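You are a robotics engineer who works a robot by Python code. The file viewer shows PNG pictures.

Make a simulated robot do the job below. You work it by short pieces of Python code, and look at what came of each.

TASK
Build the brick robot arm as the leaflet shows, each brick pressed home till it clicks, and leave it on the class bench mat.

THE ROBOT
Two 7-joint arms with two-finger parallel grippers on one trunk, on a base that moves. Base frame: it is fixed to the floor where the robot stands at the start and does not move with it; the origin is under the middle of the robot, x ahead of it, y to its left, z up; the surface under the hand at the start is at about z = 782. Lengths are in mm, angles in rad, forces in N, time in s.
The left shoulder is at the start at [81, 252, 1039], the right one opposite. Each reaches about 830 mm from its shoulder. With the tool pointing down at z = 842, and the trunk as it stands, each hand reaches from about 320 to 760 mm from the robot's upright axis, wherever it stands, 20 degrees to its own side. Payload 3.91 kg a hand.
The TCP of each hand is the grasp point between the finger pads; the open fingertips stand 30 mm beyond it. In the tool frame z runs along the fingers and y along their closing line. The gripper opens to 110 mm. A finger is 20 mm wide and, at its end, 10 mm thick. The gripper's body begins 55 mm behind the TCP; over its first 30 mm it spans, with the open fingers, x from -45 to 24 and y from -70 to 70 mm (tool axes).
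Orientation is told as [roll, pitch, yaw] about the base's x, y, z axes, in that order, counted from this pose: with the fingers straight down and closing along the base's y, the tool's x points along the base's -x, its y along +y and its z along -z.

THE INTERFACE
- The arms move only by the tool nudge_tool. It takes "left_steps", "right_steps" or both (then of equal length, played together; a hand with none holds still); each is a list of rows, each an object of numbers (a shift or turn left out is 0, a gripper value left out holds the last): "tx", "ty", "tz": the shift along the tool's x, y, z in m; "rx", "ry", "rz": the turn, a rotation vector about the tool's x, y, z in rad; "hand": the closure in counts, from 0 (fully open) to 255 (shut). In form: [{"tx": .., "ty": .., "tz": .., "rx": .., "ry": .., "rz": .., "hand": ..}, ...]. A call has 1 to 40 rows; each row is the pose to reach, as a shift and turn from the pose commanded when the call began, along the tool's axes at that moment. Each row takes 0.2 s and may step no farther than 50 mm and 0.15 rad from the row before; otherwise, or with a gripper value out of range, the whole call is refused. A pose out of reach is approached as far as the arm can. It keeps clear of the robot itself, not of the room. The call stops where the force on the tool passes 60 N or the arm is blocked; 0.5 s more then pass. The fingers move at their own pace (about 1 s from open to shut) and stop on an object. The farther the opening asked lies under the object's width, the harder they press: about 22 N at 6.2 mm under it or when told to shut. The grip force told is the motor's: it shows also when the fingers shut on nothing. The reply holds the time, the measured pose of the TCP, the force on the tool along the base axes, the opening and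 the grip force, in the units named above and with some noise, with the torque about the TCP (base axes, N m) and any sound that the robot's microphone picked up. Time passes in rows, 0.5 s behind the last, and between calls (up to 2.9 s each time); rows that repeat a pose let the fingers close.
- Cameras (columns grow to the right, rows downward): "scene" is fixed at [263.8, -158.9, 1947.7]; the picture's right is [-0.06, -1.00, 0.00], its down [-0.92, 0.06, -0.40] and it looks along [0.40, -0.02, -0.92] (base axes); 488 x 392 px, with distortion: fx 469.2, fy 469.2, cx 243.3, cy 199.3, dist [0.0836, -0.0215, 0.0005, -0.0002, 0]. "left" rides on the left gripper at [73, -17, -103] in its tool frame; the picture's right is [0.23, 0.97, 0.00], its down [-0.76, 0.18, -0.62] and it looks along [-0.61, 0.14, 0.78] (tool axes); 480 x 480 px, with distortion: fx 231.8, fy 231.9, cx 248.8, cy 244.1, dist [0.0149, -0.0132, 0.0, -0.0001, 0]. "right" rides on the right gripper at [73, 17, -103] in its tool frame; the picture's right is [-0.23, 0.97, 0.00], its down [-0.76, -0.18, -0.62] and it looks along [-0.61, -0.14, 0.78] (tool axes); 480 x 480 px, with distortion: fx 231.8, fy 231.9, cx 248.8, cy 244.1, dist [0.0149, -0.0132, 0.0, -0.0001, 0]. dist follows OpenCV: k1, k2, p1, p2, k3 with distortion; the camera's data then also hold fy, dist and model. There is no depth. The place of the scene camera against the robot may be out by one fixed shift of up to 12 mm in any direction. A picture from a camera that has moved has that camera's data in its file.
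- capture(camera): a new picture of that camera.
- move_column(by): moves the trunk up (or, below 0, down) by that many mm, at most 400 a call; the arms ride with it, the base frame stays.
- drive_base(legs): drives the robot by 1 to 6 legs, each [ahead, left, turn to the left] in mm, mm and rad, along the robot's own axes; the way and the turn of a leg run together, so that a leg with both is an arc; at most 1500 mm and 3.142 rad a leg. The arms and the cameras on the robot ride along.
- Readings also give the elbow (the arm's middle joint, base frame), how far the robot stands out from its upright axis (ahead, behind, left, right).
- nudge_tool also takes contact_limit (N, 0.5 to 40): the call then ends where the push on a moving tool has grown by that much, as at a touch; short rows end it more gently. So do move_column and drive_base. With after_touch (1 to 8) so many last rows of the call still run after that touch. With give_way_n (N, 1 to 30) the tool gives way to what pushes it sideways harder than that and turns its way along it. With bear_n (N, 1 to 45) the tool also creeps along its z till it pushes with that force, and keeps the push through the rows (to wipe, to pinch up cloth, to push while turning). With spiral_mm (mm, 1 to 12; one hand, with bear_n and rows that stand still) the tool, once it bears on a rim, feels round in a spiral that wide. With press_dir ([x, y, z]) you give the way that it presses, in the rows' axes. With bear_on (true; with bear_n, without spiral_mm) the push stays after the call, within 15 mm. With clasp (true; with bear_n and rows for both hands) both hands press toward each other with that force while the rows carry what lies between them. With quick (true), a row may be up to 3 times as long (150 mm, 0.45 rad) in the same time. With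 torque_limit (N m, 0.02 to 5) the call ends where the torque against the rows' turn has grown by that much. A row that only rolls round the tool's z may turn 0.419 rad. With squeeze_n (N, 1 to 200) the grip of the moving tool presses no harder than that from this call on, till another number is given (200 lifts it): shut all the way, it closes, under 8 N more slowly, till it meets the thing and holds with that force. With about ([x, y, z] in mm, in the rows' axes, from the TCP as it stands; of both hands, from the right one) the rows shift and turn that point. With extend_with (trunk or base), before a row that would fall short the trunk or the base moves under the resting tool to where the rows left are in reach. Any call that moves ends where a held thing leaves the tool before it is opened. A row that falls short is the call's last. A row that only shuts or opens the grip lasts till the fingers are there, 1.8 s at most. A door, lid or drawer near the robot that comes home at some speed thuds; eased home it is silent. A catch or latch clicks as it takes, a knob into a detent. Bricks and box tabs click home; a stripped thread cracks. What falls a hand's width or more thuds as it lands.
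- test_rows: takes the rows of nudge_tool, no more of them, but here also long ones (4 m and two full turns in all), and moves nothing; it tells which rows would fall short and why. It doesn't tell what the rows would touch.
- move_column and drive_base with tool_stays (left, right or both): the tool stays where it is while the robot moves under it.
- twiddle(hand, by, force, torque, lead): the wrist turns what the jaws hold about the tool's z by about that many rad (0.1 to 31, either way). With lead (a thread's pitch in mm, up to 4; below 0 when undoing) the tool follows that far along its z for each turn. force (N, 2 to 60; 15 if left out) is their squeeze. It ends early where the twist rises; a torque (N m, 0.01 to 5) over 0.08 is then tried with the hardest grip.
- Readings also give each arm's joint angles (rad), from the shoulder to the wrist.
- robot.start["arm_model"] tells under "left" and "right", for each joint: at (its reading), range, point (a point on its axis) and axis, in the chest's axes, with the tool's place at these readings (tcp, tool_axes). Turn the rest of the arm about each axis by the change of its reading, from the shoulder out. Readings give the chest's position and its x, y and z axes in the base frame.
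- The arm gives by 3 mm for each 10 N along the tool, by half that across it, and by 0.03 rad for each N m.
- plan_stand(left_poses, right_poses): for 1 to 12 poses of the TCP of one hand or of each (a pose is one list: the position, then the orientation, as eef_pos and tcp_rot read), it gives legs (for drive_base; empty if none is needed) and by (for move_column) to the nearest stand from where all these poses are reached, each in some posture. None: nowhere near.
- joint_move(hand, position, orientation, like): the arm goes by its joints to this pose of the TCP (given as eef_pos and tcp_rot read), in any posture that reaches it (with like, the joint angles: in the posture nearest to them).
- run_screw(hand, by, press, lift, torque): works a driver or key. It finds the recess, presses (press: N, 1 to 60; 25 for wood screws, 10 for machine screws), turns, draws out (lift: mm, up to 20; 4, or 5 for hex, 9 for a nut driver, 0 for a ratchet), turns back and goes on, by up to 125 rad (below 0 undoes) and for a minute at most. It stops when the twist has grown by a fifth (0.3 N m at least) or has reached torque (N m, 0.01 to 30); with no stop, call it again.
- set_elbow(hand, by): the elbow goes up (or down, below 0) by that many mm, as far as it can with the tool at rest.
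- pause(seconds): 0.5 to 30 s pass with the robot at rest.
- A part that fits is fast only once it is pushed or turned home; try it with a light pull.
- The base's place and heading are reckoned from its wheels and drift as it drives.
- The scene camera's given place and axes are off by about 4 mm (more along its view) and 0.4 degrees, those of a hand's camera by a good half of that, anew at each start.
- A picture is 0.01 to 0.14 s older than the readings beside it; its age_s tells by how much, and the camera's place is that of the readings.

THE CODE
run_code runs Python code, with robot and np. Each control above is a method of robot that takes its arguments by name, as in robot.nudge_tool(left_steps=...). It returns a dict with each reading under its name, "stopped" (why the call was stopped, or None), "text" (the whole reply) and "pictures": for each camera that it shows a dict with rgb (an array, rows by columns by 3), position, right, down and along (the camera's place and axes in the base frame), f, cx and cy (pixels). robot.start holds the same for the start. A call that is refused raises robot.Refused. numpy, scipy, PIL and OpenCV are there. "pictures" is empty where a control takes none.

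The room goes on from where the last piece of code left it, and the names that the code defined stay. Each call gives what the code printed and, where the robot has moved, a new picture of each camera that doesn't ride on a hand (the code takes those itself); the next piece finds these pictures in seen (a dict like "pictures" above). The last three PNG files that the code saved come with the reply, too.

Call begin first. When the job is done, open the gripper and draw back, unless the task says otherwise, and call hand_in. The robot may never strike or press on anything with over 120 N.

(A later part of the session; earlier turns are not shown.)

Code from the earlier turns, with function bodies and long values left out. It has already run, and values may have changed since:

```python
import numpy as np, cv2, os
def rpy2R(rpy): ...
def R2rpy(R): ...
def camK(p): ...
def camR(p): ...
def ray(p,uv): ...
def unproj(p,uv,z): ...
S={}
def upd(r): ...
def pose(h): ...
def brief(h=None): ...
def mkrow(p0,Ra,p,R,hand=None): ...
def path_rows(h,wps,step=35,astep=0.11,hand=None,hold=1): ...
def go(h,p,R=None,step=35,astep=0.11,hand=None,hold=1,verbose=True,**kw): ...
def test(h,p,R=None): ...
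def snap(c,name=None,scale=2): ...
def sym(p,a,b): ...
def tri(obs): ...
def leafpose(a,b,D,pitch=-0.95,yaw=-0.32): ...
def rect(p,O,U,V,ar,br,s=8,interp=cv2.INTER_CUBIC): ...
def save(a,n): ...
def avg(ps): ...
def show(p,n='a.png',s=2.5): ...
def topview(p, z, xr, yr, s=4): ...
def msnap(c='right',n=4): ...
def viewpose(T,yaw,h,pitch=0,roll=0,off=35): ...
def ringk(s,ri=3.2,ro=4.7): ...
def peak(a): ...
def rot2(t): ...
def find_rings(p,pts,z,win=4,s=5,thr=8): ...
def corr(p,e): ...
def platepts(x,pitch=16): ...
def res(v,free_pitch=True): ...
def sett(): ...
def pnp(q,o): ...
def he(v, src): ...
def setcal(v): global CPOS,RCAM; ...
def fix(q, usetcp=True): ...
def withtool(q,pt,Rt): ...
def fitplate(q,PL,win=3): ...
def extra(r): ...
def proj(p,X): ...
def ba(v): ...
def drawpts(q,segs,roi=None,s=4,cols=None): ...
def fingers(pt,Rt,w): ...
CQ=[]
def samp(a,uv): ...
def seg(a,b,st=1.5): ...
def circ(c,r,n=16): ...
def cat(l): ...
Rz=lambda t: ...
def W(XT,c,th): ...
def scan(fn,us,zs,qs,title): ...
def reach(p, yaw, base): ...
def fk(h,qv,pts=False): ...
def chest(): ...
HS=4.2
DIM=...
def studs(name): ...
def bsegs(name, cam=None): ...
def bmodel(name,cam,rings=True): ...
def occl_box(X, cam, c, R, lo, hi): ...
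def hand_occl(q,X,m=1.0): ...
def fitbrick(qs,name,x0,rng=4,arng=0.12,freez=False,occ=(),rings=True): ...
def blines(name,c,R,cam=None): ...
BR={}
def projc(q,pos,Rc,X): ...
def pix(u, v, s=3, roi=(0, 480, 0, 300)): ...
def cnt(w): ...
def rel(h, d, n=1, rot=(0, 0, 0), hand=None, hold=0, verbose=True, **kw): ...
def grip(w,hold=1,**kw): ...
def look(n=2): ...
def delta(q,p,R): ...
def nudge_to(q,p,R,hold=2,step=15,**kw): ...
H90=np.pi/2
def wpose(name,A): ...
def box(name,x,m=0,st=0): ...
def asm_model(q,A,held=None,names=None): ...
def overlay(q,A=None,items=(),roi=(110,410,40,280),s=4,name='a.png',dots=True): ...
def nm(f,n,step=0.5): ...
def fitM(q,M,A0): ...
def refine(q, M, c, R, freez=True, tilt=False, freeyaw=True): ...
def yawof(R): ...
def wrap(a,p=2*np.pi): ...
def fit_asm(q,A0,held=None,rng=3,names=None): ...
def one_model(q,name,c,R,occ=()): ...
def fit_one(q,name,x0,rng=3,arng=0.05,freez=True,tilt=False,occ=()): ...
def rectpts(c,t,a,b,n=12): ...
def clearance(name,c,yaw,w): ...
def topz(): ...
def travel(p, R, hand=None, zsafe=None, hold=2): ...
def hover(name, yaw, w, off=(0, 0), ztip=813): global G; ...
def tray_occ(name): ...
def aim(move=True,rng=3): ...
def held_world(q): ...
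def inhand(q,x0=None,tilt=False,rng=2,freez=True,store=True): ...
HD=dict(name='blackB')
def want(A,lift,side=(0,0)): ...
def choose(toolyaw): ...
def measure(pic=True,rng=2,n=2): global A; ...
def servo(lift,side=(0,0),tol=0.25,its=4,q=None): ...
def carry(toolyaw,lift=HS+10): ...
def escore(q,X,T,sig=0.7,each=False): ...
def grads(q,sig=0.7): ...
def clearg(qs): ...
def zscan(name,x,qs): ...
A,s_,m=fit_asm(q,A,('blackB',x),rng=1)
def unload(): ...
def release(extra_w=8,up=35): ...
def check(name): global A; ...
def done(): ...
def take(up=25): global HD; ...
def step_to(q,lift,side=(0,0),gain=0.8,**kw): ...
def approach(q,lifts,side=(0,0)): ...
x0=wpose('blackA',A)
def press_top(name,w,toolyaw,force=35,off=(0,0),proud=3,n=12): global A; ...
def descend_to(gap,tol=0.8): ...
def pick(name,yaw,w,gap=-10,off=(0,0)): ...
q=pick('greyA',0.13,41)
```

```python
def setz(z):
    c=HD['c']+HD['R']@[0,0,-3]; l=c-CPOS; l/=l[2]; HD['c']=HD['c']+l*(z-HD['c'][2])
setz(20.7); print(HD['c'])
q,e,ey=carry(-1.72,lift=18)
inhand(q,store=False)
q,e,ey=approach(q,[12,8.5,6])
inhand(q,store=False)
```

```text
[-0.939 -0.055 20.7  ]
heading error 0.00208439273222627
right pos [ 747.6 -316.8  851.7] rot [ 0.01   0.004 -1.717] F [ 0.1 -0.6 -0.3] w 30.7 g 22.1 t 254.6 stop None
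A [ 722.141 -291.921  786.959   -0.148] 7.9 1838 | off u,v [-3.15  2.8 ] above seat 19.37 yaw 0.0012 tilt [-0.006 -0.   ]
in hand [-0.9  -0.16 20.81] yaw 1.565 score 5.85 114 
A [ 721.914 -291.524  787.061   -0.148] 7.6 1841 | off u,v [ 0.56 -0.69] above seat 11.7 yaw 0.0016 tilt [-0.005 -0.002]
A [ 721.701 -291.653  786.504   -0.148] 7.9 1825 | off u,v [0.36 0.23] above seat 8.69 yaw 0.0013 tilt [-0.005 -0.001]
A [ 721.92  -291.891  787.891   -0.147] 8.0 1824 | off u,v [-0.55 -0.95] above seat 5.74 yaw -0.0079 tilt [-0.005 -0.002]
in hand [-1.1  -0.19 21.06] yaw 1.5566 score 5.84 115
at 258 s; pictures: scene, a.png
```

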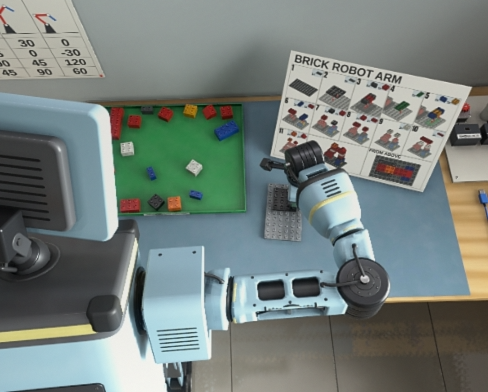

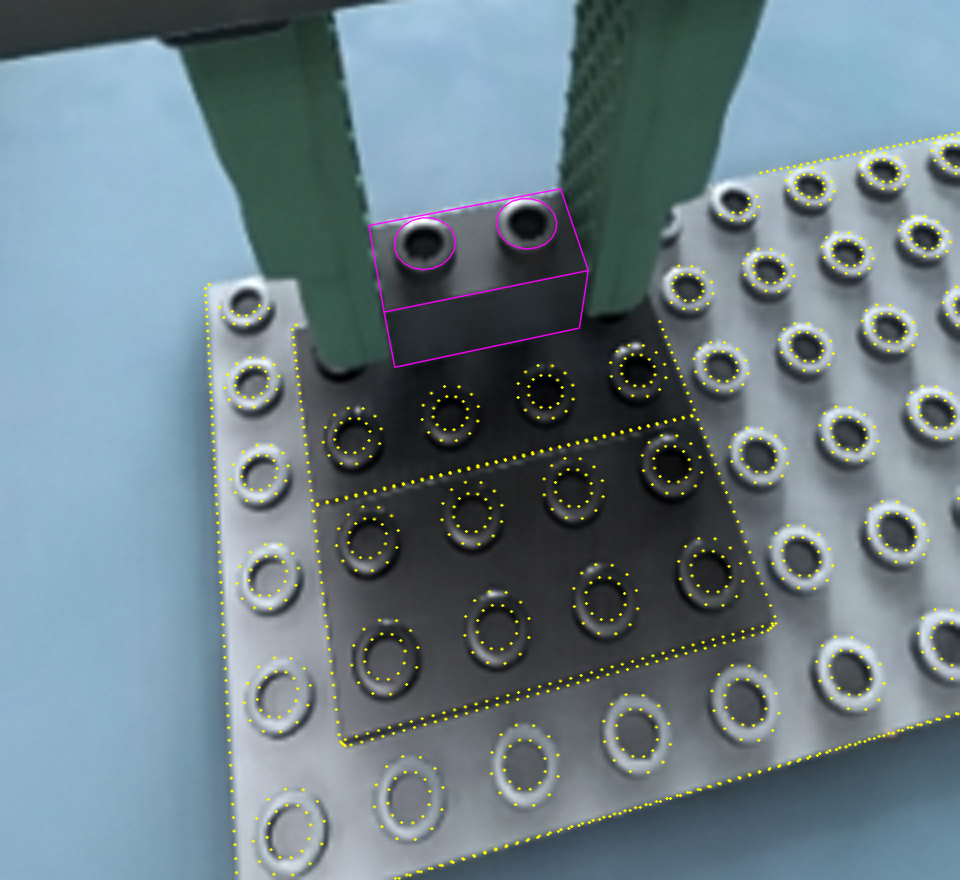

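```python
def rows_rel(pts,hand=None):
    _,R=pose('right'); rows=[]
    for d,rv in pts:
        r=dict(zip(('tx','ty','tz','rx','ry','rz'),map(float,np.r_[R.T@np.array(d,float)/1000,R.T@np.array(rv,float)])))
        if hand is not None: r['hand']=hand
        rows.append(r)
    return rows
def bounce(d,rv,up=8,**kw):
    d=np.array(d,float); top=max(0,d[2])+up if d[2]>-up else 0
    top=max(top,d[2]+up)
    pts=[([d[0]/2,d[1]/2,top],rv),([d[0],d[1],top],rv)]
    n=max(3,int(np.ceil((top-d[2])/3)))
    pts+=[([d[0],d[1],top+(d[2]-top)*i/n],rv) for i in range(1,n+1)]+[(d,rv)]*2
    r=upd(robot.nudge_tool(right_steps=rows_rel(pts),**kw)); extra(r); return r
def align(q,lift,side=(0,0),tol=0.3,its=4,atol=0.008):
    for i in range(its):
        p,R=want(A,lift,side); d,rv=delta(q,p,R)
        if i>0 and np.linalg.norm(d[:2])<tol and abs(rv[2])<atol and abs(d[2])<1.5: break
        if np.linalg.norm(rv[:2])<0.008: rv[:2]=0
        if i==0 and abs(d[2])<3: d[:2]*=0.5
        bounce(d,rv,up=7)
        q,e,ey=measure(pic=False,rng=2)
    return q
q=align(q,6.5,its=5,tol=0.15)
```

```text
A [ 721.948 -292.227  787.616   -0.146] 7.7 1814 | off u,v [ 0.45 -0.01] above seat 5.84 yaw 0.0007 tilt [-0.004 -0.002]
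A [ 722.246 -291.818  787.066   -0.147] 7.6 1817 | off u,v [-0.87 -0.27] above seat 5.57 yaw 0.0006 tilt [-0.004 -0.001]
A [ 721.594 -291.797  787.907   -0.147] 7.8 1820 | off u,v [1.37 0.72] above seat 6.77 yaw 0.0011 tilt [-0.004 -0.002]
A [ 721.81  -291.406  787.123   -0.146] 7.7 1823 | off u,v [-0.44 -0.54] above seat 6.91 yaw 0.0006 tilt [-0.004 -0.002]
A [ 721.837 -291.499  788.066   -0.148] 7.8 1801 | off u,v [-0.72  1.84] above seat 6.66 yaw 0.0012 tilt [-0.004 -0.002]
at 266 s; pictures: scene
```

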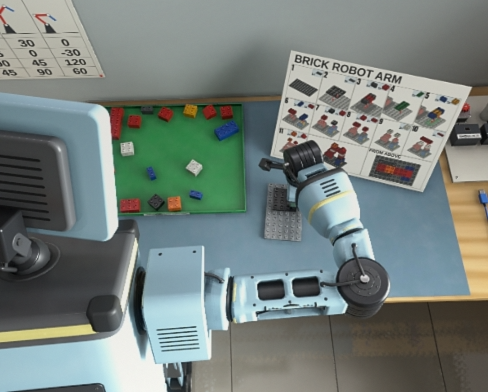

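```python
q,e,ey=measure(pic=False)
for i in range(8):
    c=-0.6*e[:2] if i not in (4,) else np.zeros(2)
    rel('right',Rz(A[3])@[c[0],c[1],0],n=1,hold=2,verbose=False)
    e0=e; q,e,ey=measure(pic=False,rng=1); print('   asked',c.round(2),'got',(e-e0).round(2),S['right_joint angles'],S['chest position'])
```

```text
A [ 721.828 -291.501  788.051   -0.147] 7.7 1806 | off u,v [-0.71  1.85] above seat 6.68 yaw 0.0012 tilt [-0.004 -0.002]
A [ 721.658 -291.647  787.684   -0.148] 7.9 1822 | off u,v [ 0.33 -0.19] above seat 6.7 yaw 0.0006 tilt [-0.005 -0.001]
   asked [ 0.43 -1.11] got [ 1.05 -2.04  0.03] [1.642, 1.71, -1.162, 2.009, -1.55, 1.445, -1.108] [439.2, 197.1, 1056.8]
A [ 721.627 -291.62   787.664   -0.148] 7.8 1821 | off u,v [ 0.36 -0.11] above seat 6.67 yaw 0.001 tilt [-0.005 -0.001]
   asked [-0.2   0.12] got [ 0.03  0.09 -0.03] [1.642, 1.71, -1.162, 2.009, -1.55, 1.445, -1.107] [439.2, 197.0, 1056.8]
A [ 721.657 -291.609  787.707   -0.148] 7.8 1821 | off u,v [ 0.39 -0.1 ] above seat 6.67 yaw 0.0011 tilt [-0.005 -0.001]
   asked [-0.22  0.06] got [0.03 0.   0.  ] [1.642, 1.71, -1.162, 2.009, -1.55, 1.445, -1.107] [439.2, 197.1, 1056.8]
A [ 721.957 -291.785  787.115   -0.147] 7.7 1821 | off u,v [-0.68 -0.27] above seat 6.58 yaw 0.0006 tilt [-0.005 -0.002]
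   asked [-0.23  0.06] got [-1.07 -0.16 -0.09] [1.641, 1.714, -1.162, 2.011, -1.548, 1.443, -1.107] [439.2, 197.0, 1056.8]
A [ 721.904 -291.8    787.09    -0.147] 7.8 1822 | off u,v [-0.68 -0.26] above seat 6.61 yaw 0.0008 tilt [-0.005 -0.002]
   asked [0. 0.] got [0.   0.01 0.03] [1.641, 1.714, -1.162, 2.011, -1.548, 1.443, -1.107] [439.2, 197.1, 1056.8]
A [ 721.949 -291.781  787.142   -0.147] 7.9 1822 | off u,v [-0.67 -0.22] above seat 6.6 yaw 0.0007 tilt [-0.005 -0.002]
   asked [0.41 0.15] got [ 0.01  0.03 -0.01] [1.641, 1.714, -1.162, 2.011, -1.548, 1.443, -1.107] [439.2, 197.1, 1056.8]
A [ 722.596 -291.74   787.074   -0.147] 7.7 1823 | off u,v [ 0.34 -0.14] above seat 7.61 yaw 0.001 tilt [-0.005 -0.002]
   asked [0.4  0.13] got [1.01 0.08 1.01] [1.642, 1.71, -1.159, 2.009, -1.548, 1.449, -1.107] [439.2, 197.1, 1056.8]
A [ 722.549 -291.556  787.39    -0.147] 7.8 1815 | off u,v [0.34 0.9 ] above seat 7.66 yaw 0.0009 tilt [-0.005 -0.003]
   asked [-0.2   0.08] got [0.   1.04 0.05] [1.642, 1.709, -1.159, 2.011, -1.548, 1.449, -1.103] [439.2, 197.1, 1056.8]
at 272 s; pictures: scene
```

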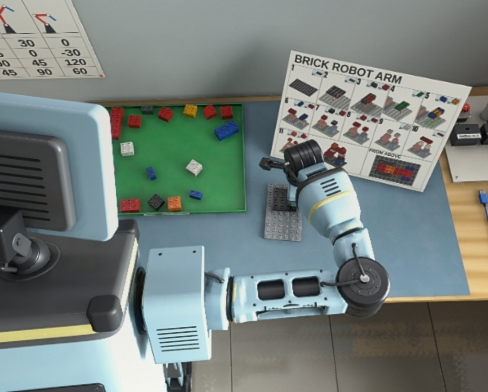

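```python
QA=np.radians(0.5)
def tmove(t,rv=(0,0,0),n=1,hold=2,**kw):
    # shift in tool axes (mm)
    rows=[dict(zip(('tx','ty','tz','rx','ry','rz'),map(float,np.r_[np.array(t)/1000,rv]*i/n))) for i in range(1,n+1)]
    rows+=[dict(rows[-1]) for _ in range(hold)]
    r=upd(robot.nudge_tool(right_steps=rows,**kw)); extra(r); return r
def align(q,lift,side=(0,0),its=5,tol=0.58):
    for i in range(its):
        p,R=want(A,lift,side); d,rv=delta(q,p,R); Rt=q['tool'][1]
        t=Rt.T@d; r=Rt.T@rv
        ti=np.where(np.abs(t)>[tol,tol,1.0],np.round(t),0); ri=np.where(np.abs(r)>[0.008,0.008,0.006],np.round(r/QA)*QA,0)
        if not ti.any() and not ri.any(): break
        print('   move',ti,(ri/QA).round(0))
        tmove(ti,ri,n=max(1,int(np.abs(ti).max()//3)))
        if abs(S['right_contact_force'][2])>3: brief('right')
        q,e,ey=measure(pic=False,rng=2)
    return q
q=align(q,6.5)
tmove([0,0,6],n=6,hold=0,contact_limit=2.5); brief('right')
q=look(); inhand(q,store=False,tilt=True); q,e,ey=measure()
```

```text
move [-1.  0.  1.] [0. 0. 0.]
A [ 722.128 -291.39   787.433   -0.147] 7.8 1823 | off u,v [-0.39 -0.49] above seat 6.1 yaw 0.0006 tilt [-0.005 -0.002]
   >> stopped in row 6 (right hand): the force on the tool changed by as much as was asked; the commanded pose now lies on the row's line, as far along as the tool got
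right pos [ 749.9 -320.6  835.3] rot [ 0.009  0.006 -1.716] F [ 1.  -0.6  0.3] w 30.7 g 21.3 t 274.2 stop stopped in row 6 (right hand): the force on the tool changed by as much as was asked; the commanded pose now lies on the row's line, as far along as the tool got
in hand [-0.96 -0.03 20.82] yaw 1.5879 score 5.83 114 ('tilt', array([-0.014, -0.025, -1.   ]))
A [ 722.176 -292.096  787.023   -0.147] 7.8 1815 | off u,v [-0.17 -0.43] above seat 1.94 yaw 0.0005 tilt [-0.004 -0.002]
at 274 s; pictures: scene, a.png
```

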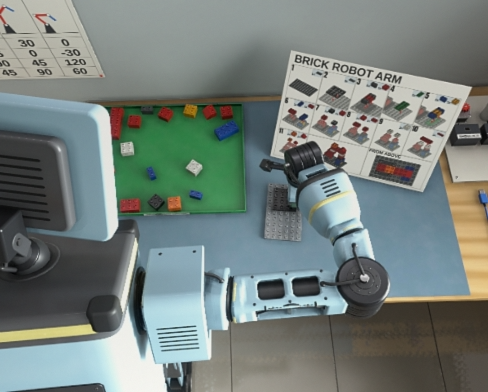

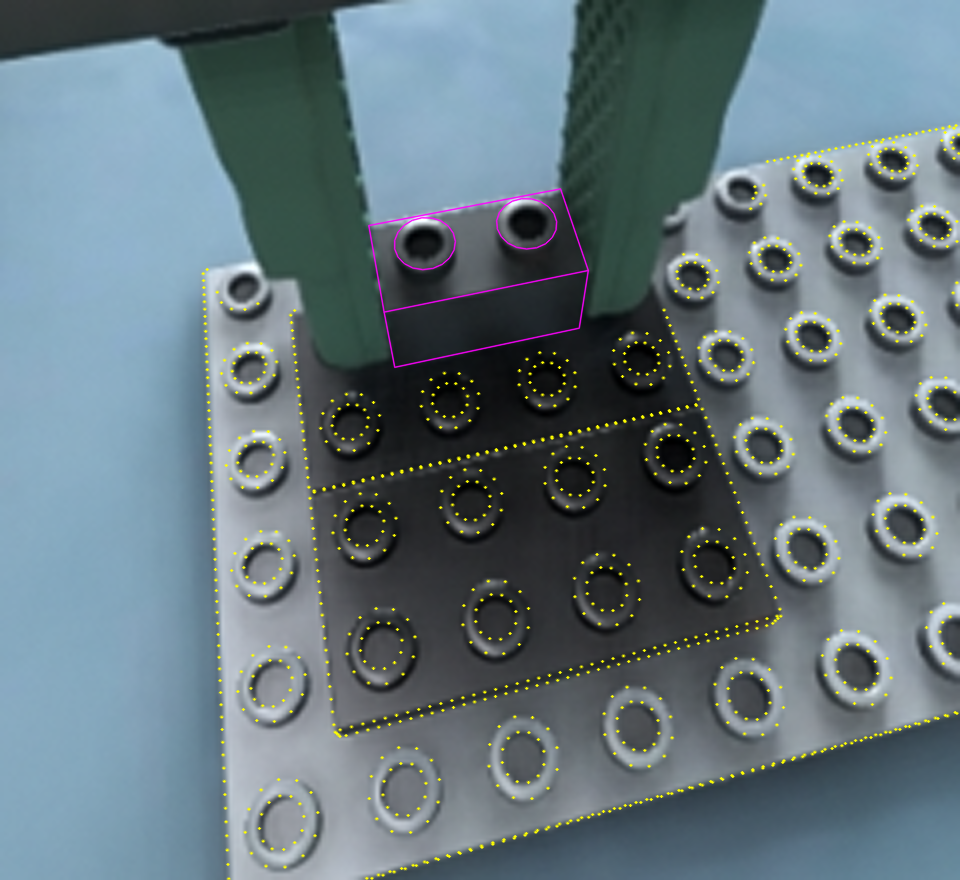

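```python
def press(f,n=8):
    r=tmove([0,0,0],n=n,hold=0,bear_n=f); brief('right')
    return r.get('heard')
h=press(18); print(h)
q=look(); inhand(q,store=False,tilt=True); q,e,ey=measure()
```

```text
right pos [ 749.9 -320.6  835.3] rot [ 0.008  0.004 -1.718] F [-1.   1.4 16.8] w 30.7 g 21.5 t 275.9 stop None
None
in hand [-0.98 -0.03 20.85] yaw 1.5911 score 5.74 114 ('tilt', array([-0.013, -0.028, -1.   ]))
A [ 722.12  -292.103  786.98    -0.148] 7.8 1815 | off u,v [-0.08 -0.43] above seat 1.96 yaw -0.0002 tilt [-0.004 -0.   ]
at 276 s; pictures: scene, a.png
```

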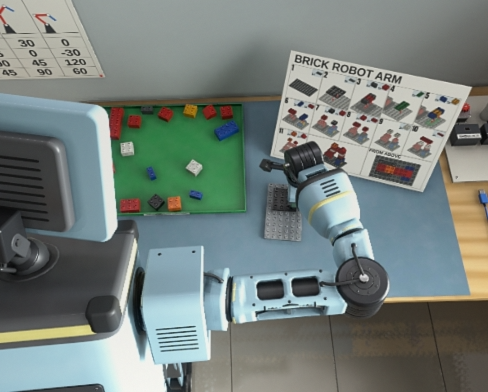

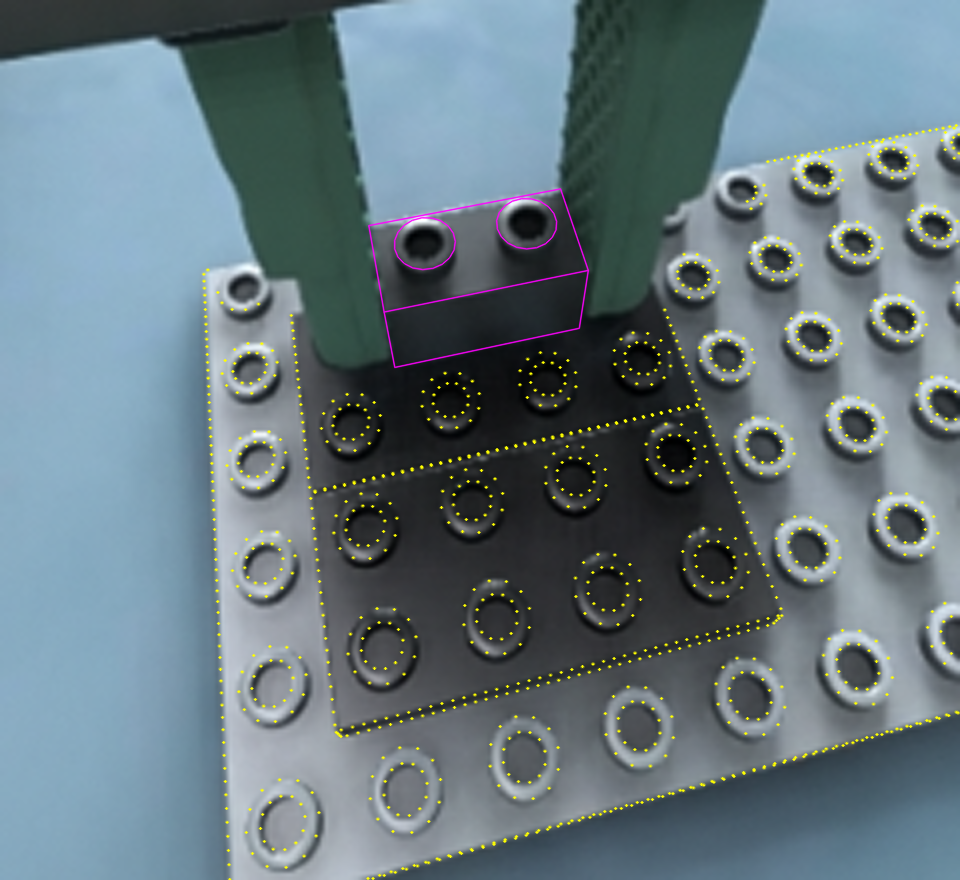

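```python
tmove([0,0,0],n=5,hold=0,bear_n=3); brief('right')
tmove([-1,0,0],n=1,hold=4,bear_n=3); brief('right')
q=look(); inhand(q,store=False,tilt=True); q,e,ey=measure()
```

```text
right pos [ 749.9 -320.6  835.3] rot [ 0.01   0.003 -1.715] F [-1.2  0.1  2.1] w 30.7 g 22.4 t 277.1 stop None
right pos [ 749.4 -321.2  834.3] rot [ 0.009  0.005 -1.717] F [0.1 0.4 2.4] w 30.7 g 21.6 t 278.4 stop None
in hand [-0.99 -0.03 20.84] yaw 1.5862 score 5.47 115 ('tilt', array([-0.014, -0.023, -1.   ]))
A [ 721.56  -291.822  786.65    -0.148] 7.6 1818 | off u,v [-0.37 -1.4 ] above seat 0.9 yaw 0.0014 tilt [-0.004 -0.002]
at 278 s; pictures: scene, a.png
```

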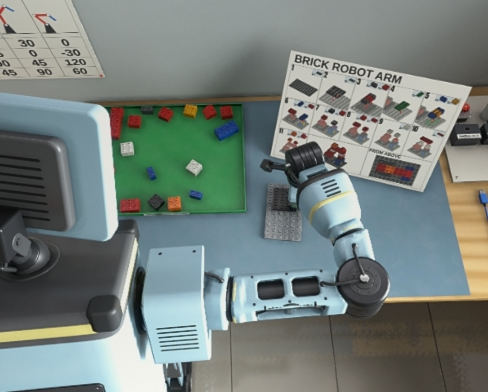

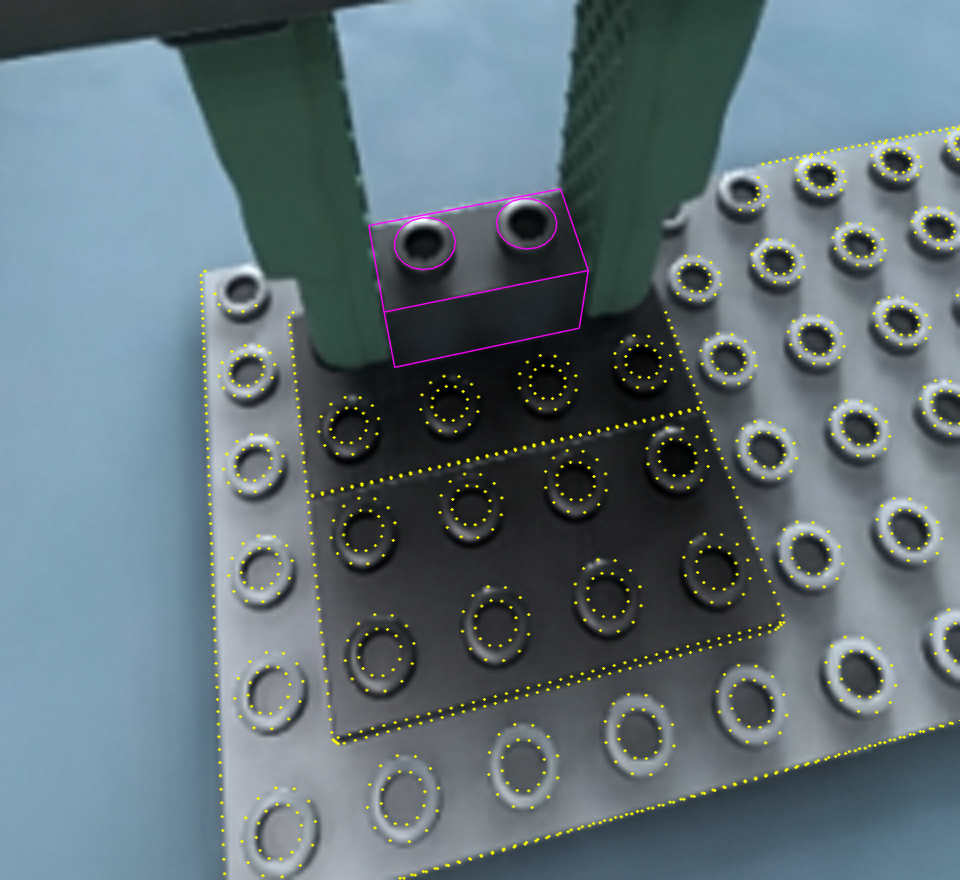

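```python
h=press(18); print(h)
q=look(); inhand(q,store=False,tilt=True); q,e,ey=measure()
```

```text
>> heard: click
right pos [ 750.9 -320.7  830.6] rot [ 0.01   0.003 -1.717] F [-2.3  0.  17.4] w 30.7 g 22.2 t 280.1 stop None
click
in hand [-1.25 -0.14 21.16] yaw 1.5809 score 5.66 114 ('tilt', array([-0.015, -0.009, -1.   ]))
A [ 722.858 -291.864  787.485   -0.147] 7.8 1814 | off u,v [-0.3  -1.32] above seat -2.33 yaw 0.001 tilt [-0.006  0.001]
at 280 s; pictures: scene, a.png
```

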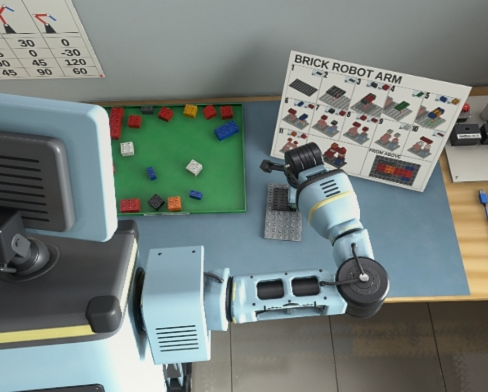

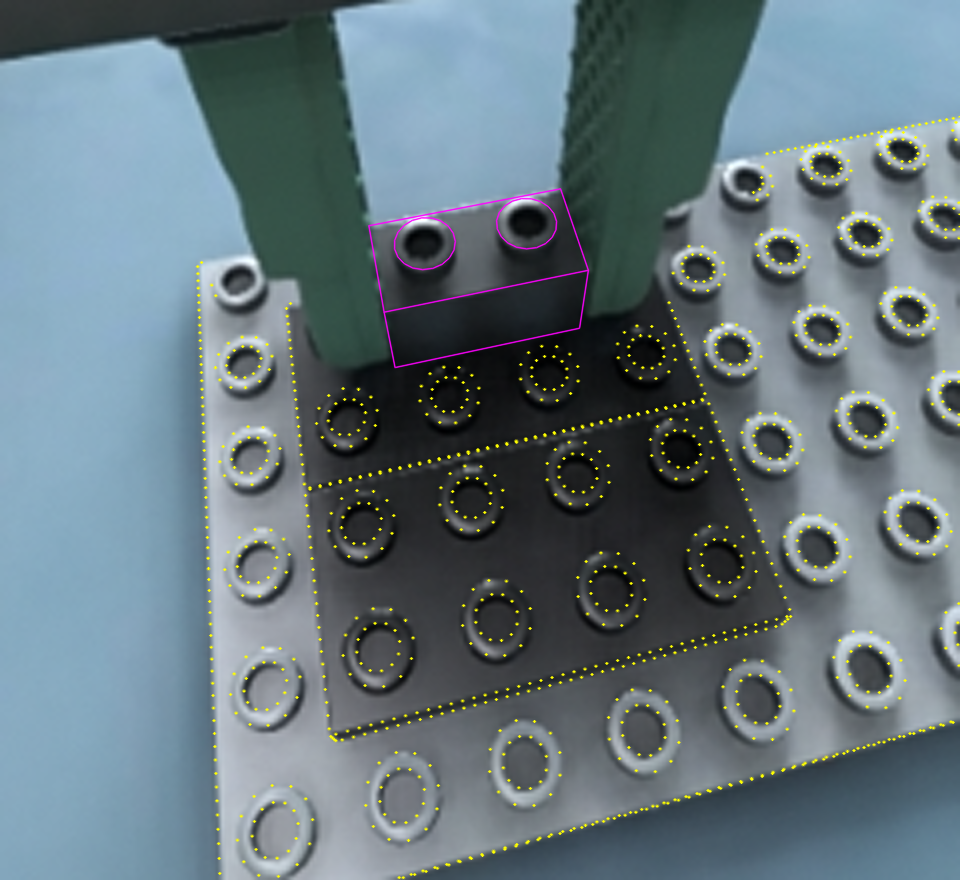

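```python
qk=q; Ak=A.copy()
release(extra_w=6,up=30); q=done()
INS=[0.1,0.0,0.0]
def bsegs(name,cam=None):
    nl,nw,H=DIM[name]; e,et,eb=INS if name!='base' else (0.1,0,0); a=8*nl-e; b=8*nw-e; H=H-eb; z0=-et
    C=[(a,b),(-a,b),(-a,-b),(a,-b)]
    vis=(cam[1]>b,cam[0]<-a,cam[1]<-b,cam[0]>a) if cam is not None else [1]*4
    L=[]; zt=[z0]*4
    if name=='slope':
        zt=[-15.8,z0,z0,-15.8]
        L+=[((-a,b,z0),(0,b,z0)),((-a,-b,z0),(0,-b,z0)),((-a,b,z0),(-a,-b,z0)),((0,b,z0),(0,-b,z0)),((0,b,z0),(a,b,zt[0])),((0,-b,z0),(a,-b,zt[0])),((a,b,zt[0]),(a,-b,zt[0]))]
    for k in range(4):
        p,q=C[k],C[(k+1)%4]
        if name!='slope': L.append(((*p,z0),(*q,z0)))
        if vis[k]: L.append(((*p,-H),(*q,-H)))
        if vis[k] or vis[k-1]: L.append(((*p,zt[k]),(*p,-H)))
    return L
truth={'whiteB':[860.33,-59.3,804.75,0.91],'blueB':[778.61,-62.04,804.75,1.22],'blackB':[842.26,4.55,791.95,0.61]}
for INS in ([0.1,0,0],[0.3,0.15,0.3],[0.45,0.25,0.4]):
    out=[]
    for qq,AA in((qk,Ak),(q,A)):
        x0=wpose('greyA',AA); out.append((Rz(AA[3]).T@(fit_one(qq,'greyA',x0,rng=0)[0]-x0)[:3]).round(2).tolist())
    for k,x0 in truth.items():
        dz=[]
        for qq in CQ[:25:2]:
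            if len(one_model(qq,k,np.array(x0[:3]),Rz(x0[3]))[0])>120: dz.append(fit_one(qq,k,x0,rng=0)[0][2]-x0[2])
        out.append((k,round(np.median(dz),2),round(np.std(dz),2),len(dz)))
    print(INS,out)
clearg(CQ)
```

```text
right pos [ 751.1 -320.8  830.6] rot [ 0.007  0.003 -1.717] F [-2.5  0.7  1.6] w 30.7 g 22.2 t 281.5 stop None
right pos [ 752.3 -320.1  862.2] rot [ 0.005  0.004 -1.717] F [0.3 1.  0.2] w 36.4 g 0.0 t 283.8 stop None
A [ 722.783 -291.543  787.538   -0.149] | greyA off [-0.07 -1.02 -2.17] yaw 0.0004 tilt [-0.001 -0.004] 5.7 177
[0.1, 0, 0] [[-0.44, -1.62, -2.72], [-0.07, -0.99, -2.16], ('whiteB', -1.8, 1.6, 8), ('blueB', -2.98, 5.38, 8), ('blackB', -0.72, 0.49, 6)]
[0.3, 0.15, 0.3] [[-0.36, -0.92, -1.67], [0.15, 0.04, -0.2], ('whiteB', 0.06, 1.53, 8), ('blueB', -0.27, 1.62, 8), ('blackB', 0.83, 0.74, 6)]
[0.45, 0.25, 0.4] [[-0.27, -0.18, -0.37], [0.23, 0.61, 0.95], ('whiteB', 1.57, 1.53, 8), ('blueB', 1.47, 1.34, 8), ('blackB', 1.61, 1.06, 6)]
at 284 s; pictures: scene, a.png
```

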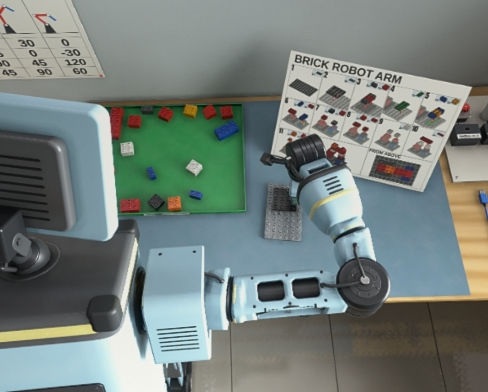

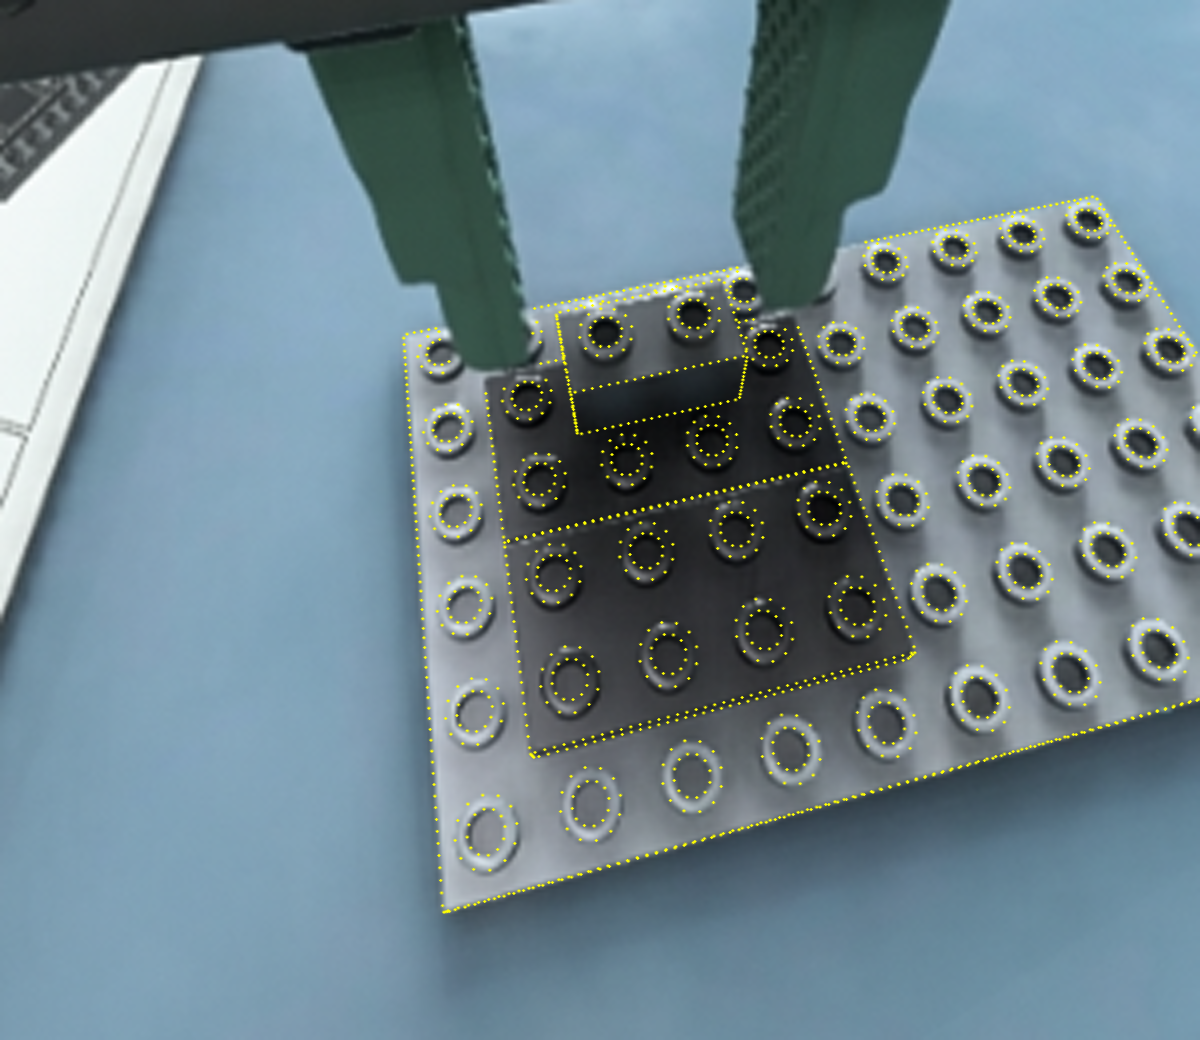

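```python
INS=[0.3,0.15,0.3]; ZF=785.0
for k in BR: BR[k][2]=ZF+DIM[k][2]
def aim(move=True,rng=3,pic=False):
    name=G['name']; x0=BR[name].copy(); x0[2]=ZF+DIM[name][2]
    q=look(); x,s_,n=fit_one(q,name,x0,rng=rng,occ=tray_occ(name),freez=False); BR[name]=x
    yaw=x[3]+G['k']*H90; p=np.r_[x[:2]+rot2(yaw)@G['off'],q['tool'][0][2]]; R=rpy2R([0,0,yaw])
    G['gap']=q['tool'][0][2]-30-x[2]; G['q']=q; G['d']=delta(q,p,R)
    print(name,x.round(2),round(s_,1),n,'delta',G['d'][0][:2].round(1),G['d'][1].round(3),'gap',round(G['gap'],1),clearance(name,q['tool'][0],R2rpy(q['tool'][1])[2],G['w']))
    if pic: overlay(q,None,[(name,x)],roi=(150,350,90,270),s=5)
    return q
def descend_to(gap,tol=1.0,its=3):
    for i in range(its):
        d,rv=G['d']; dz=gap-G['gap']; Rt=G['q']['tool'][1]
        if i>0 and abs(dz)<tol and np.abs(d[:2]).max()<1.2 and abs(rv[2])<0.025: break
        t=np.round(Rt.T@(d+[0,0,dz])); r=Rt.T@rv; r=np.where(np.abs(r)>[0.007,0.007,0.006],np.round(r/QA)*QA,0)
        tmove(t,r,n=max(1,int(abs(dz)/2.5),int(np.abs(r).max()/0.05)),contact_limit=4)
        st=S['stopped']; aim(rng=1)
        assert not st
def take(up=25):
    global HD
    name=G['name']; zs=[G['q']['tool'][0][2]]; grip(0,hold=2); HD=dict(name=name)
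    q=look(3); inhand(q,BR[name],store=False); x=inhand(q,BR[name],freez=False); z=HD['c'][2]
    tmove([0,0,-up],n=4); brief('right')
    q=look(3); inhand(q,tilt=True,store=False); x=inhand(q,freez=False,rng=1)
    overlay(q,None,[(name,x)],roi=(150,350,90,270),s=5); return q
def pick(name,yaw,w,gap=-11,off=(0,0)):
    hover(name,yaw,w,off,ztip=820)
    descend_to(8 if DIM[name][2]>10 else 10,tol=2)
    descend_to(gap)
    return take()
q=pick('redA',-0.14,40)
```

```text
right pos [1019.8  110.1  848.8] rot [-0.001 -0.002 -0.145] F [-0.9  0.  -0.3] w 39.7 g 0.1 t 289.1 stop None
redA [1021.75  110.92  804.2    -0.13] 6.3 252 delta [2.2 1.1] [0.002 0.002 0.015] gap 14.3 [(8.9, 'red26'), (25.1, 'greyB')]
redA [1021.95  110.96  804.2    -0.13] 6.1 252 delta [-0.2 -0. ] [-0.     0.002 -0.002] gap 8.3 [(7.6, 'red26'), (22.2, 'greyB')]
redA [1021.7   110.26  804.2    -0.13] 5.7 220 delta [-2.5  1. ] [-0.001  0.001 -0.002] gap -11.7 [(9.1, 'red26'), (20.0, 'greyB')]
redA [1021.5   110.55  804.2    -0.13] 5.7 252 delta [ 1.  -0.3] [ 0.001  0.002 -0.005] gap -11.3 [(8.0, 'red26'), (23.9, 'greyB')]
right pos [1019.8  111.3  822.8] rot [ 0.    -0.001 -0.13 ] F [ 0.7 -0.6  0.1] w 30.4 g 22.0 t 293.9 stop None
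in hand [-2.7  -0.01 20.93] yaw 0.0079 score 5.47 198 
in hand [-1.44  0.41 18.68] yaw 0.0131 score 5.35 198 
right pos [1019.2  110.7  849. ] rot [ 0.    -0.001 -0.13 ] F [ 0.7 -0.5  0.9] w 30.4 g 22.2 t 295.2 stop None
in hand [-2.03  0.23 19.91] yaw 0.0182 score 5.76 199 ('tilt', array([ 0.003, -0.011, -1.   ]))
in hand [-1.34  0.4  18.68] yaw 0.0097 score 5.7 199
at 295 s; pictures: scene, a.png
```

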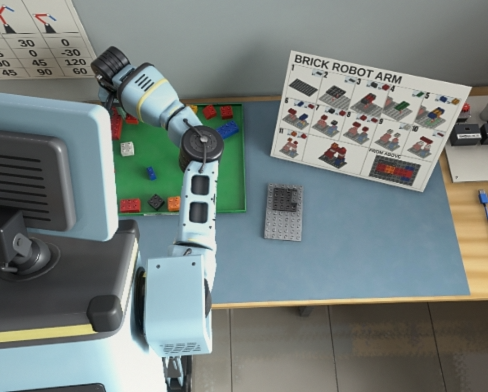

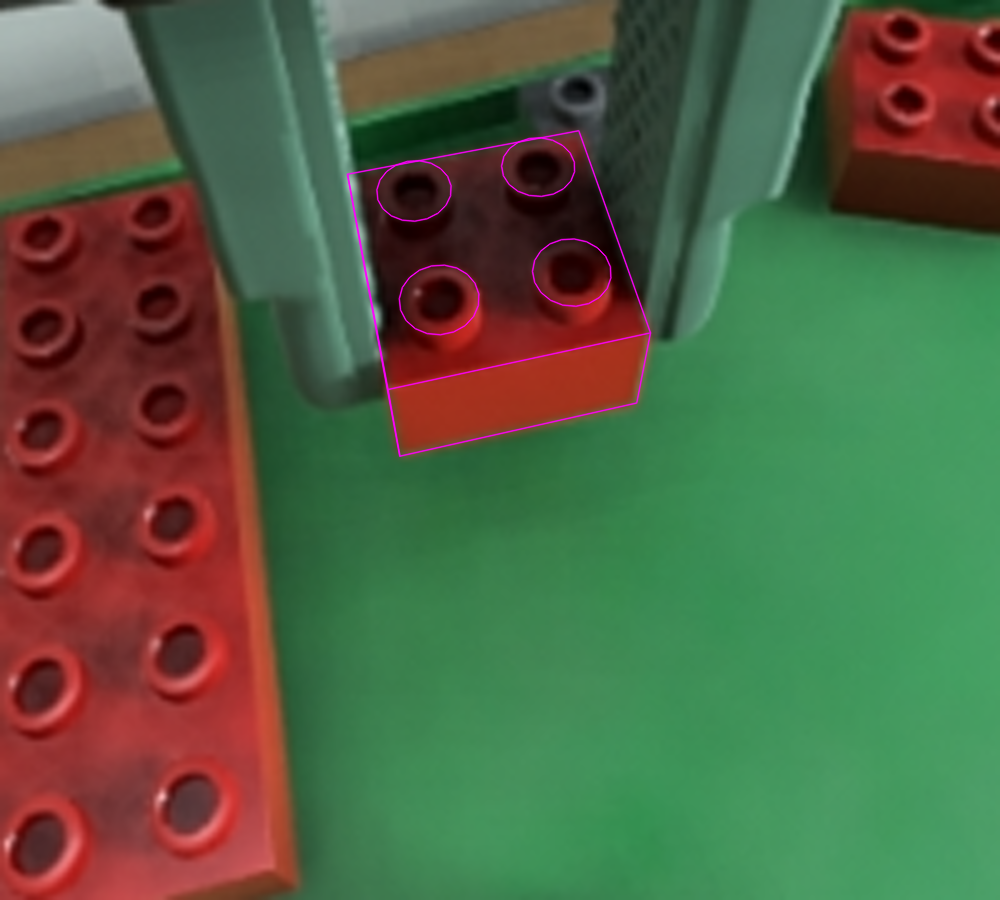

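```python
def snapR():
    HD['R']=np.round(HD['R']); assert abs(np.linalg.det(HD['R'])-1)<1e-6
    HD['c'][1]=0.12+0.3*(HD['c'][1]-0.12)
def touch():
    tmove([0,0,7],n=7,hold=0,contact_limit=2.5)
    tmove([0,0,0],n=4,hold=0,bear_n=3); brief('right')
    return measure()
def bring(toolyaw,side=(0,0),high=14,last=None):
    snapR(); choose(toolyaw)
    p,R=want(A,high,side); travel(p,R,hold=3); q,e,ey=measure(rng=4,pic=False)
    old=HD['c'].copy(); inhand(q,store=False,freez=False,rng=1)
    if high>20:
        q=align(q,high-2,side,tol=0.7); q=align(q,11,side,tol=0.9,its=1)
    q=align(q,7,last if last is not None else (0,0))
    return q
q=bring(-1.72,side=(0,1.5),high=29,last=(0,0.3))
q,e,ey=touch()
```

```text
right pos [ 758.6 -293.   858.1] rot [-0.001 -0.001 -1.714] F [-0.3  0.4  0.4] w 30.4 g 21.9 t 300.3 stop None
A [ 722.146 -291.676  787.324   -0.146] 8.0 1430 | off u,v [3.97 1.98] above seat 26.67 yaw 0.0026 tilt [0.001 0.001]
in hand [-1.37  0.37 18.68] yaw 0.0007 score 7.56 187 
   move [ 0. -4.  0.] [0. 0. 0.]
A [ 721.586 -291.115  786.943   -0.145] 7.8 1402 | off u,v [-1.4   3.18] above seat 28.07 yaw 0.0023 tilt [0.    0.001]
   move [-2.  1.  1.] [0. 0. 0.]
A [ 722.207 -291.984  787.13    -0.145] 7.8 1460 | off u,v [-0.12  1.24] above seat 28.19 yaw 0.0026 tilt [0.001 0.001]
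   move [0. 0. 1.] [0. 0. 0.]
A [ 722.728 -291.963  787.59    -0.146] 7.7 1451 | off u,v [-0.18  1.3 ] above seat 27.03 yaw 0.0024 tilt [0.001 0.   ]
   move [ 0.  0. 16.] [0. 0. 0.]
A [ 723.336 -291.289  787.266   -0.148] 7.8 1413 | off u,v [-1.25  1.12] above seat 11.53 yaw 0.0049 tilt [-0.     0.001]
   move [-1.  1.  5.] [0. 0. 0.]
A [ 721.324 -291.631  787.834   -0.149] 8.0 1433 | off u,v [0.38 0.27] above seat 7.03 yaw 0.0052 tilt [0.001 0.001]
   >> stopped in row 4 (right hand): the force on the tool changed by as much as was asked; the commanded pose now lies on the row's line, as far along as the tool got
right pos [ 753.  -295.4  836.2] rot [-0.001 -0.003 -1.714] F [ 0.2 -1.1  2.6] w 30.4 g 22.3 t 306.9 stop None
A [ 722.087 -292.571  787.473   -0.142] 7.9 1437 | off u,v [-0.03  0.61] above seat 4.23 yaw -0.0008 tilt [0.    0.002]
at 307 s; pictures: scene, a.png
```

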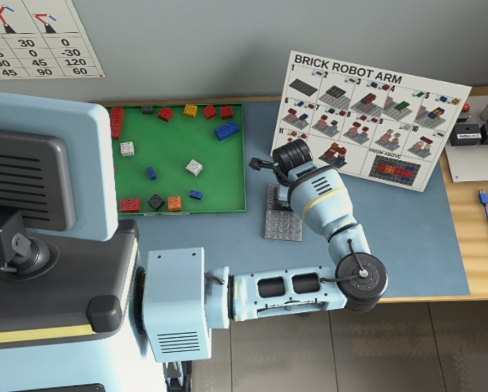

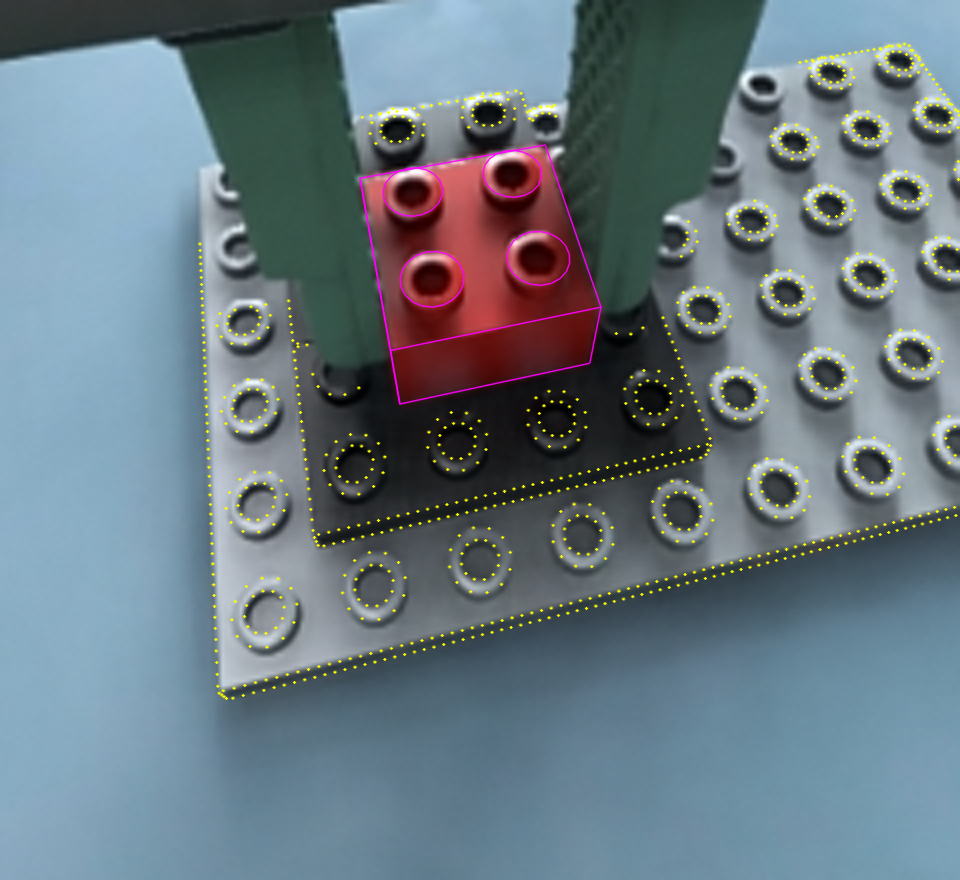

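```python
def slide(q,e,f=3):
    t=q['tool'][1].T@(Rz(A[3])@np.r_[-e[:2],0]); t[2]=0
    t=np.where(np.abs(t)>0.3,np.sign(t)*np.maximum(np.abs(t),0.7),0); print('   slide',t.round(2))
    tmove(t,n=2,hold=3,bear_n=f); brief('right')
    return measure()
q,e,ey=slide(q,e)
if e[2]<3.7:
    h=press(24); print(h); q,e,ey=measure()
```

```text
slide [-0.7  0.   0. ]
right pos [ 753.  -295.3  836.2] rot [-0.001 -0.003 -1.714] F [-0.1 -0.2  2.9] w 30.4 g 21.7 t 308.1 stop None
A [ 722.04  -292.539  787.48    -0.142] 7.6 1438 | off u,v [-0.03  0.62] above seat 4.23 yaw -0.0009 tilt [0.    0.002]
at 308 s; pictures: scene, a.png
```

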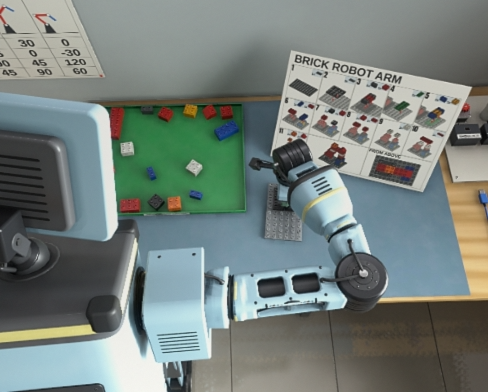

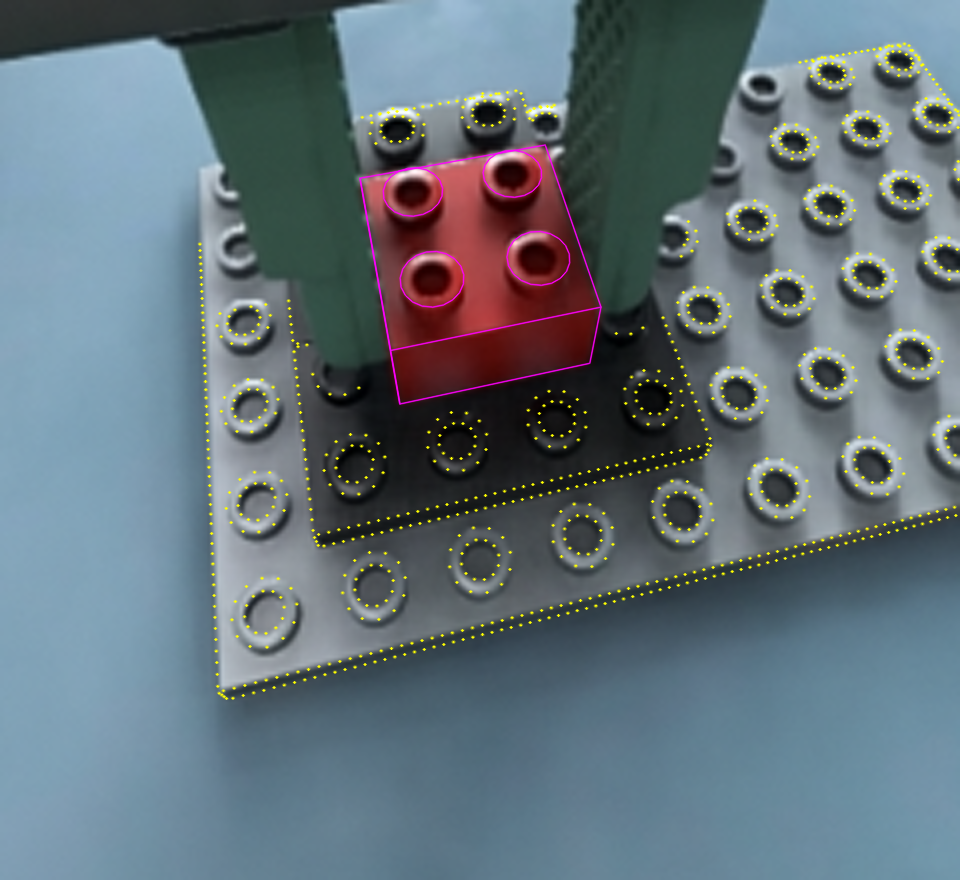

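```python
h=press(24); print(h); q,e,ey=measure(); inhand(q,store=False,freez=False,rng=1)
```

```text
>> heard: click
right pos [ 754.3 -294.6  831.6] rot [ 0.006 -0.002 -1.714] F [-2.8 -0.6 22.7] w 30.4 g 21.8 t 309.9 stop None
click
A [ 722.292 -292.463  786.968   -0.143] 7.9 1432 | off u,v [-0.11  0.67] above seat 1.11 yaw -0.0007 tilt [-0.006  0.002]
in hand [-1.39  0.36 18.68] yaw 0.0005 score 7.06 187
at 310 s; pictures: scene, a.png
```

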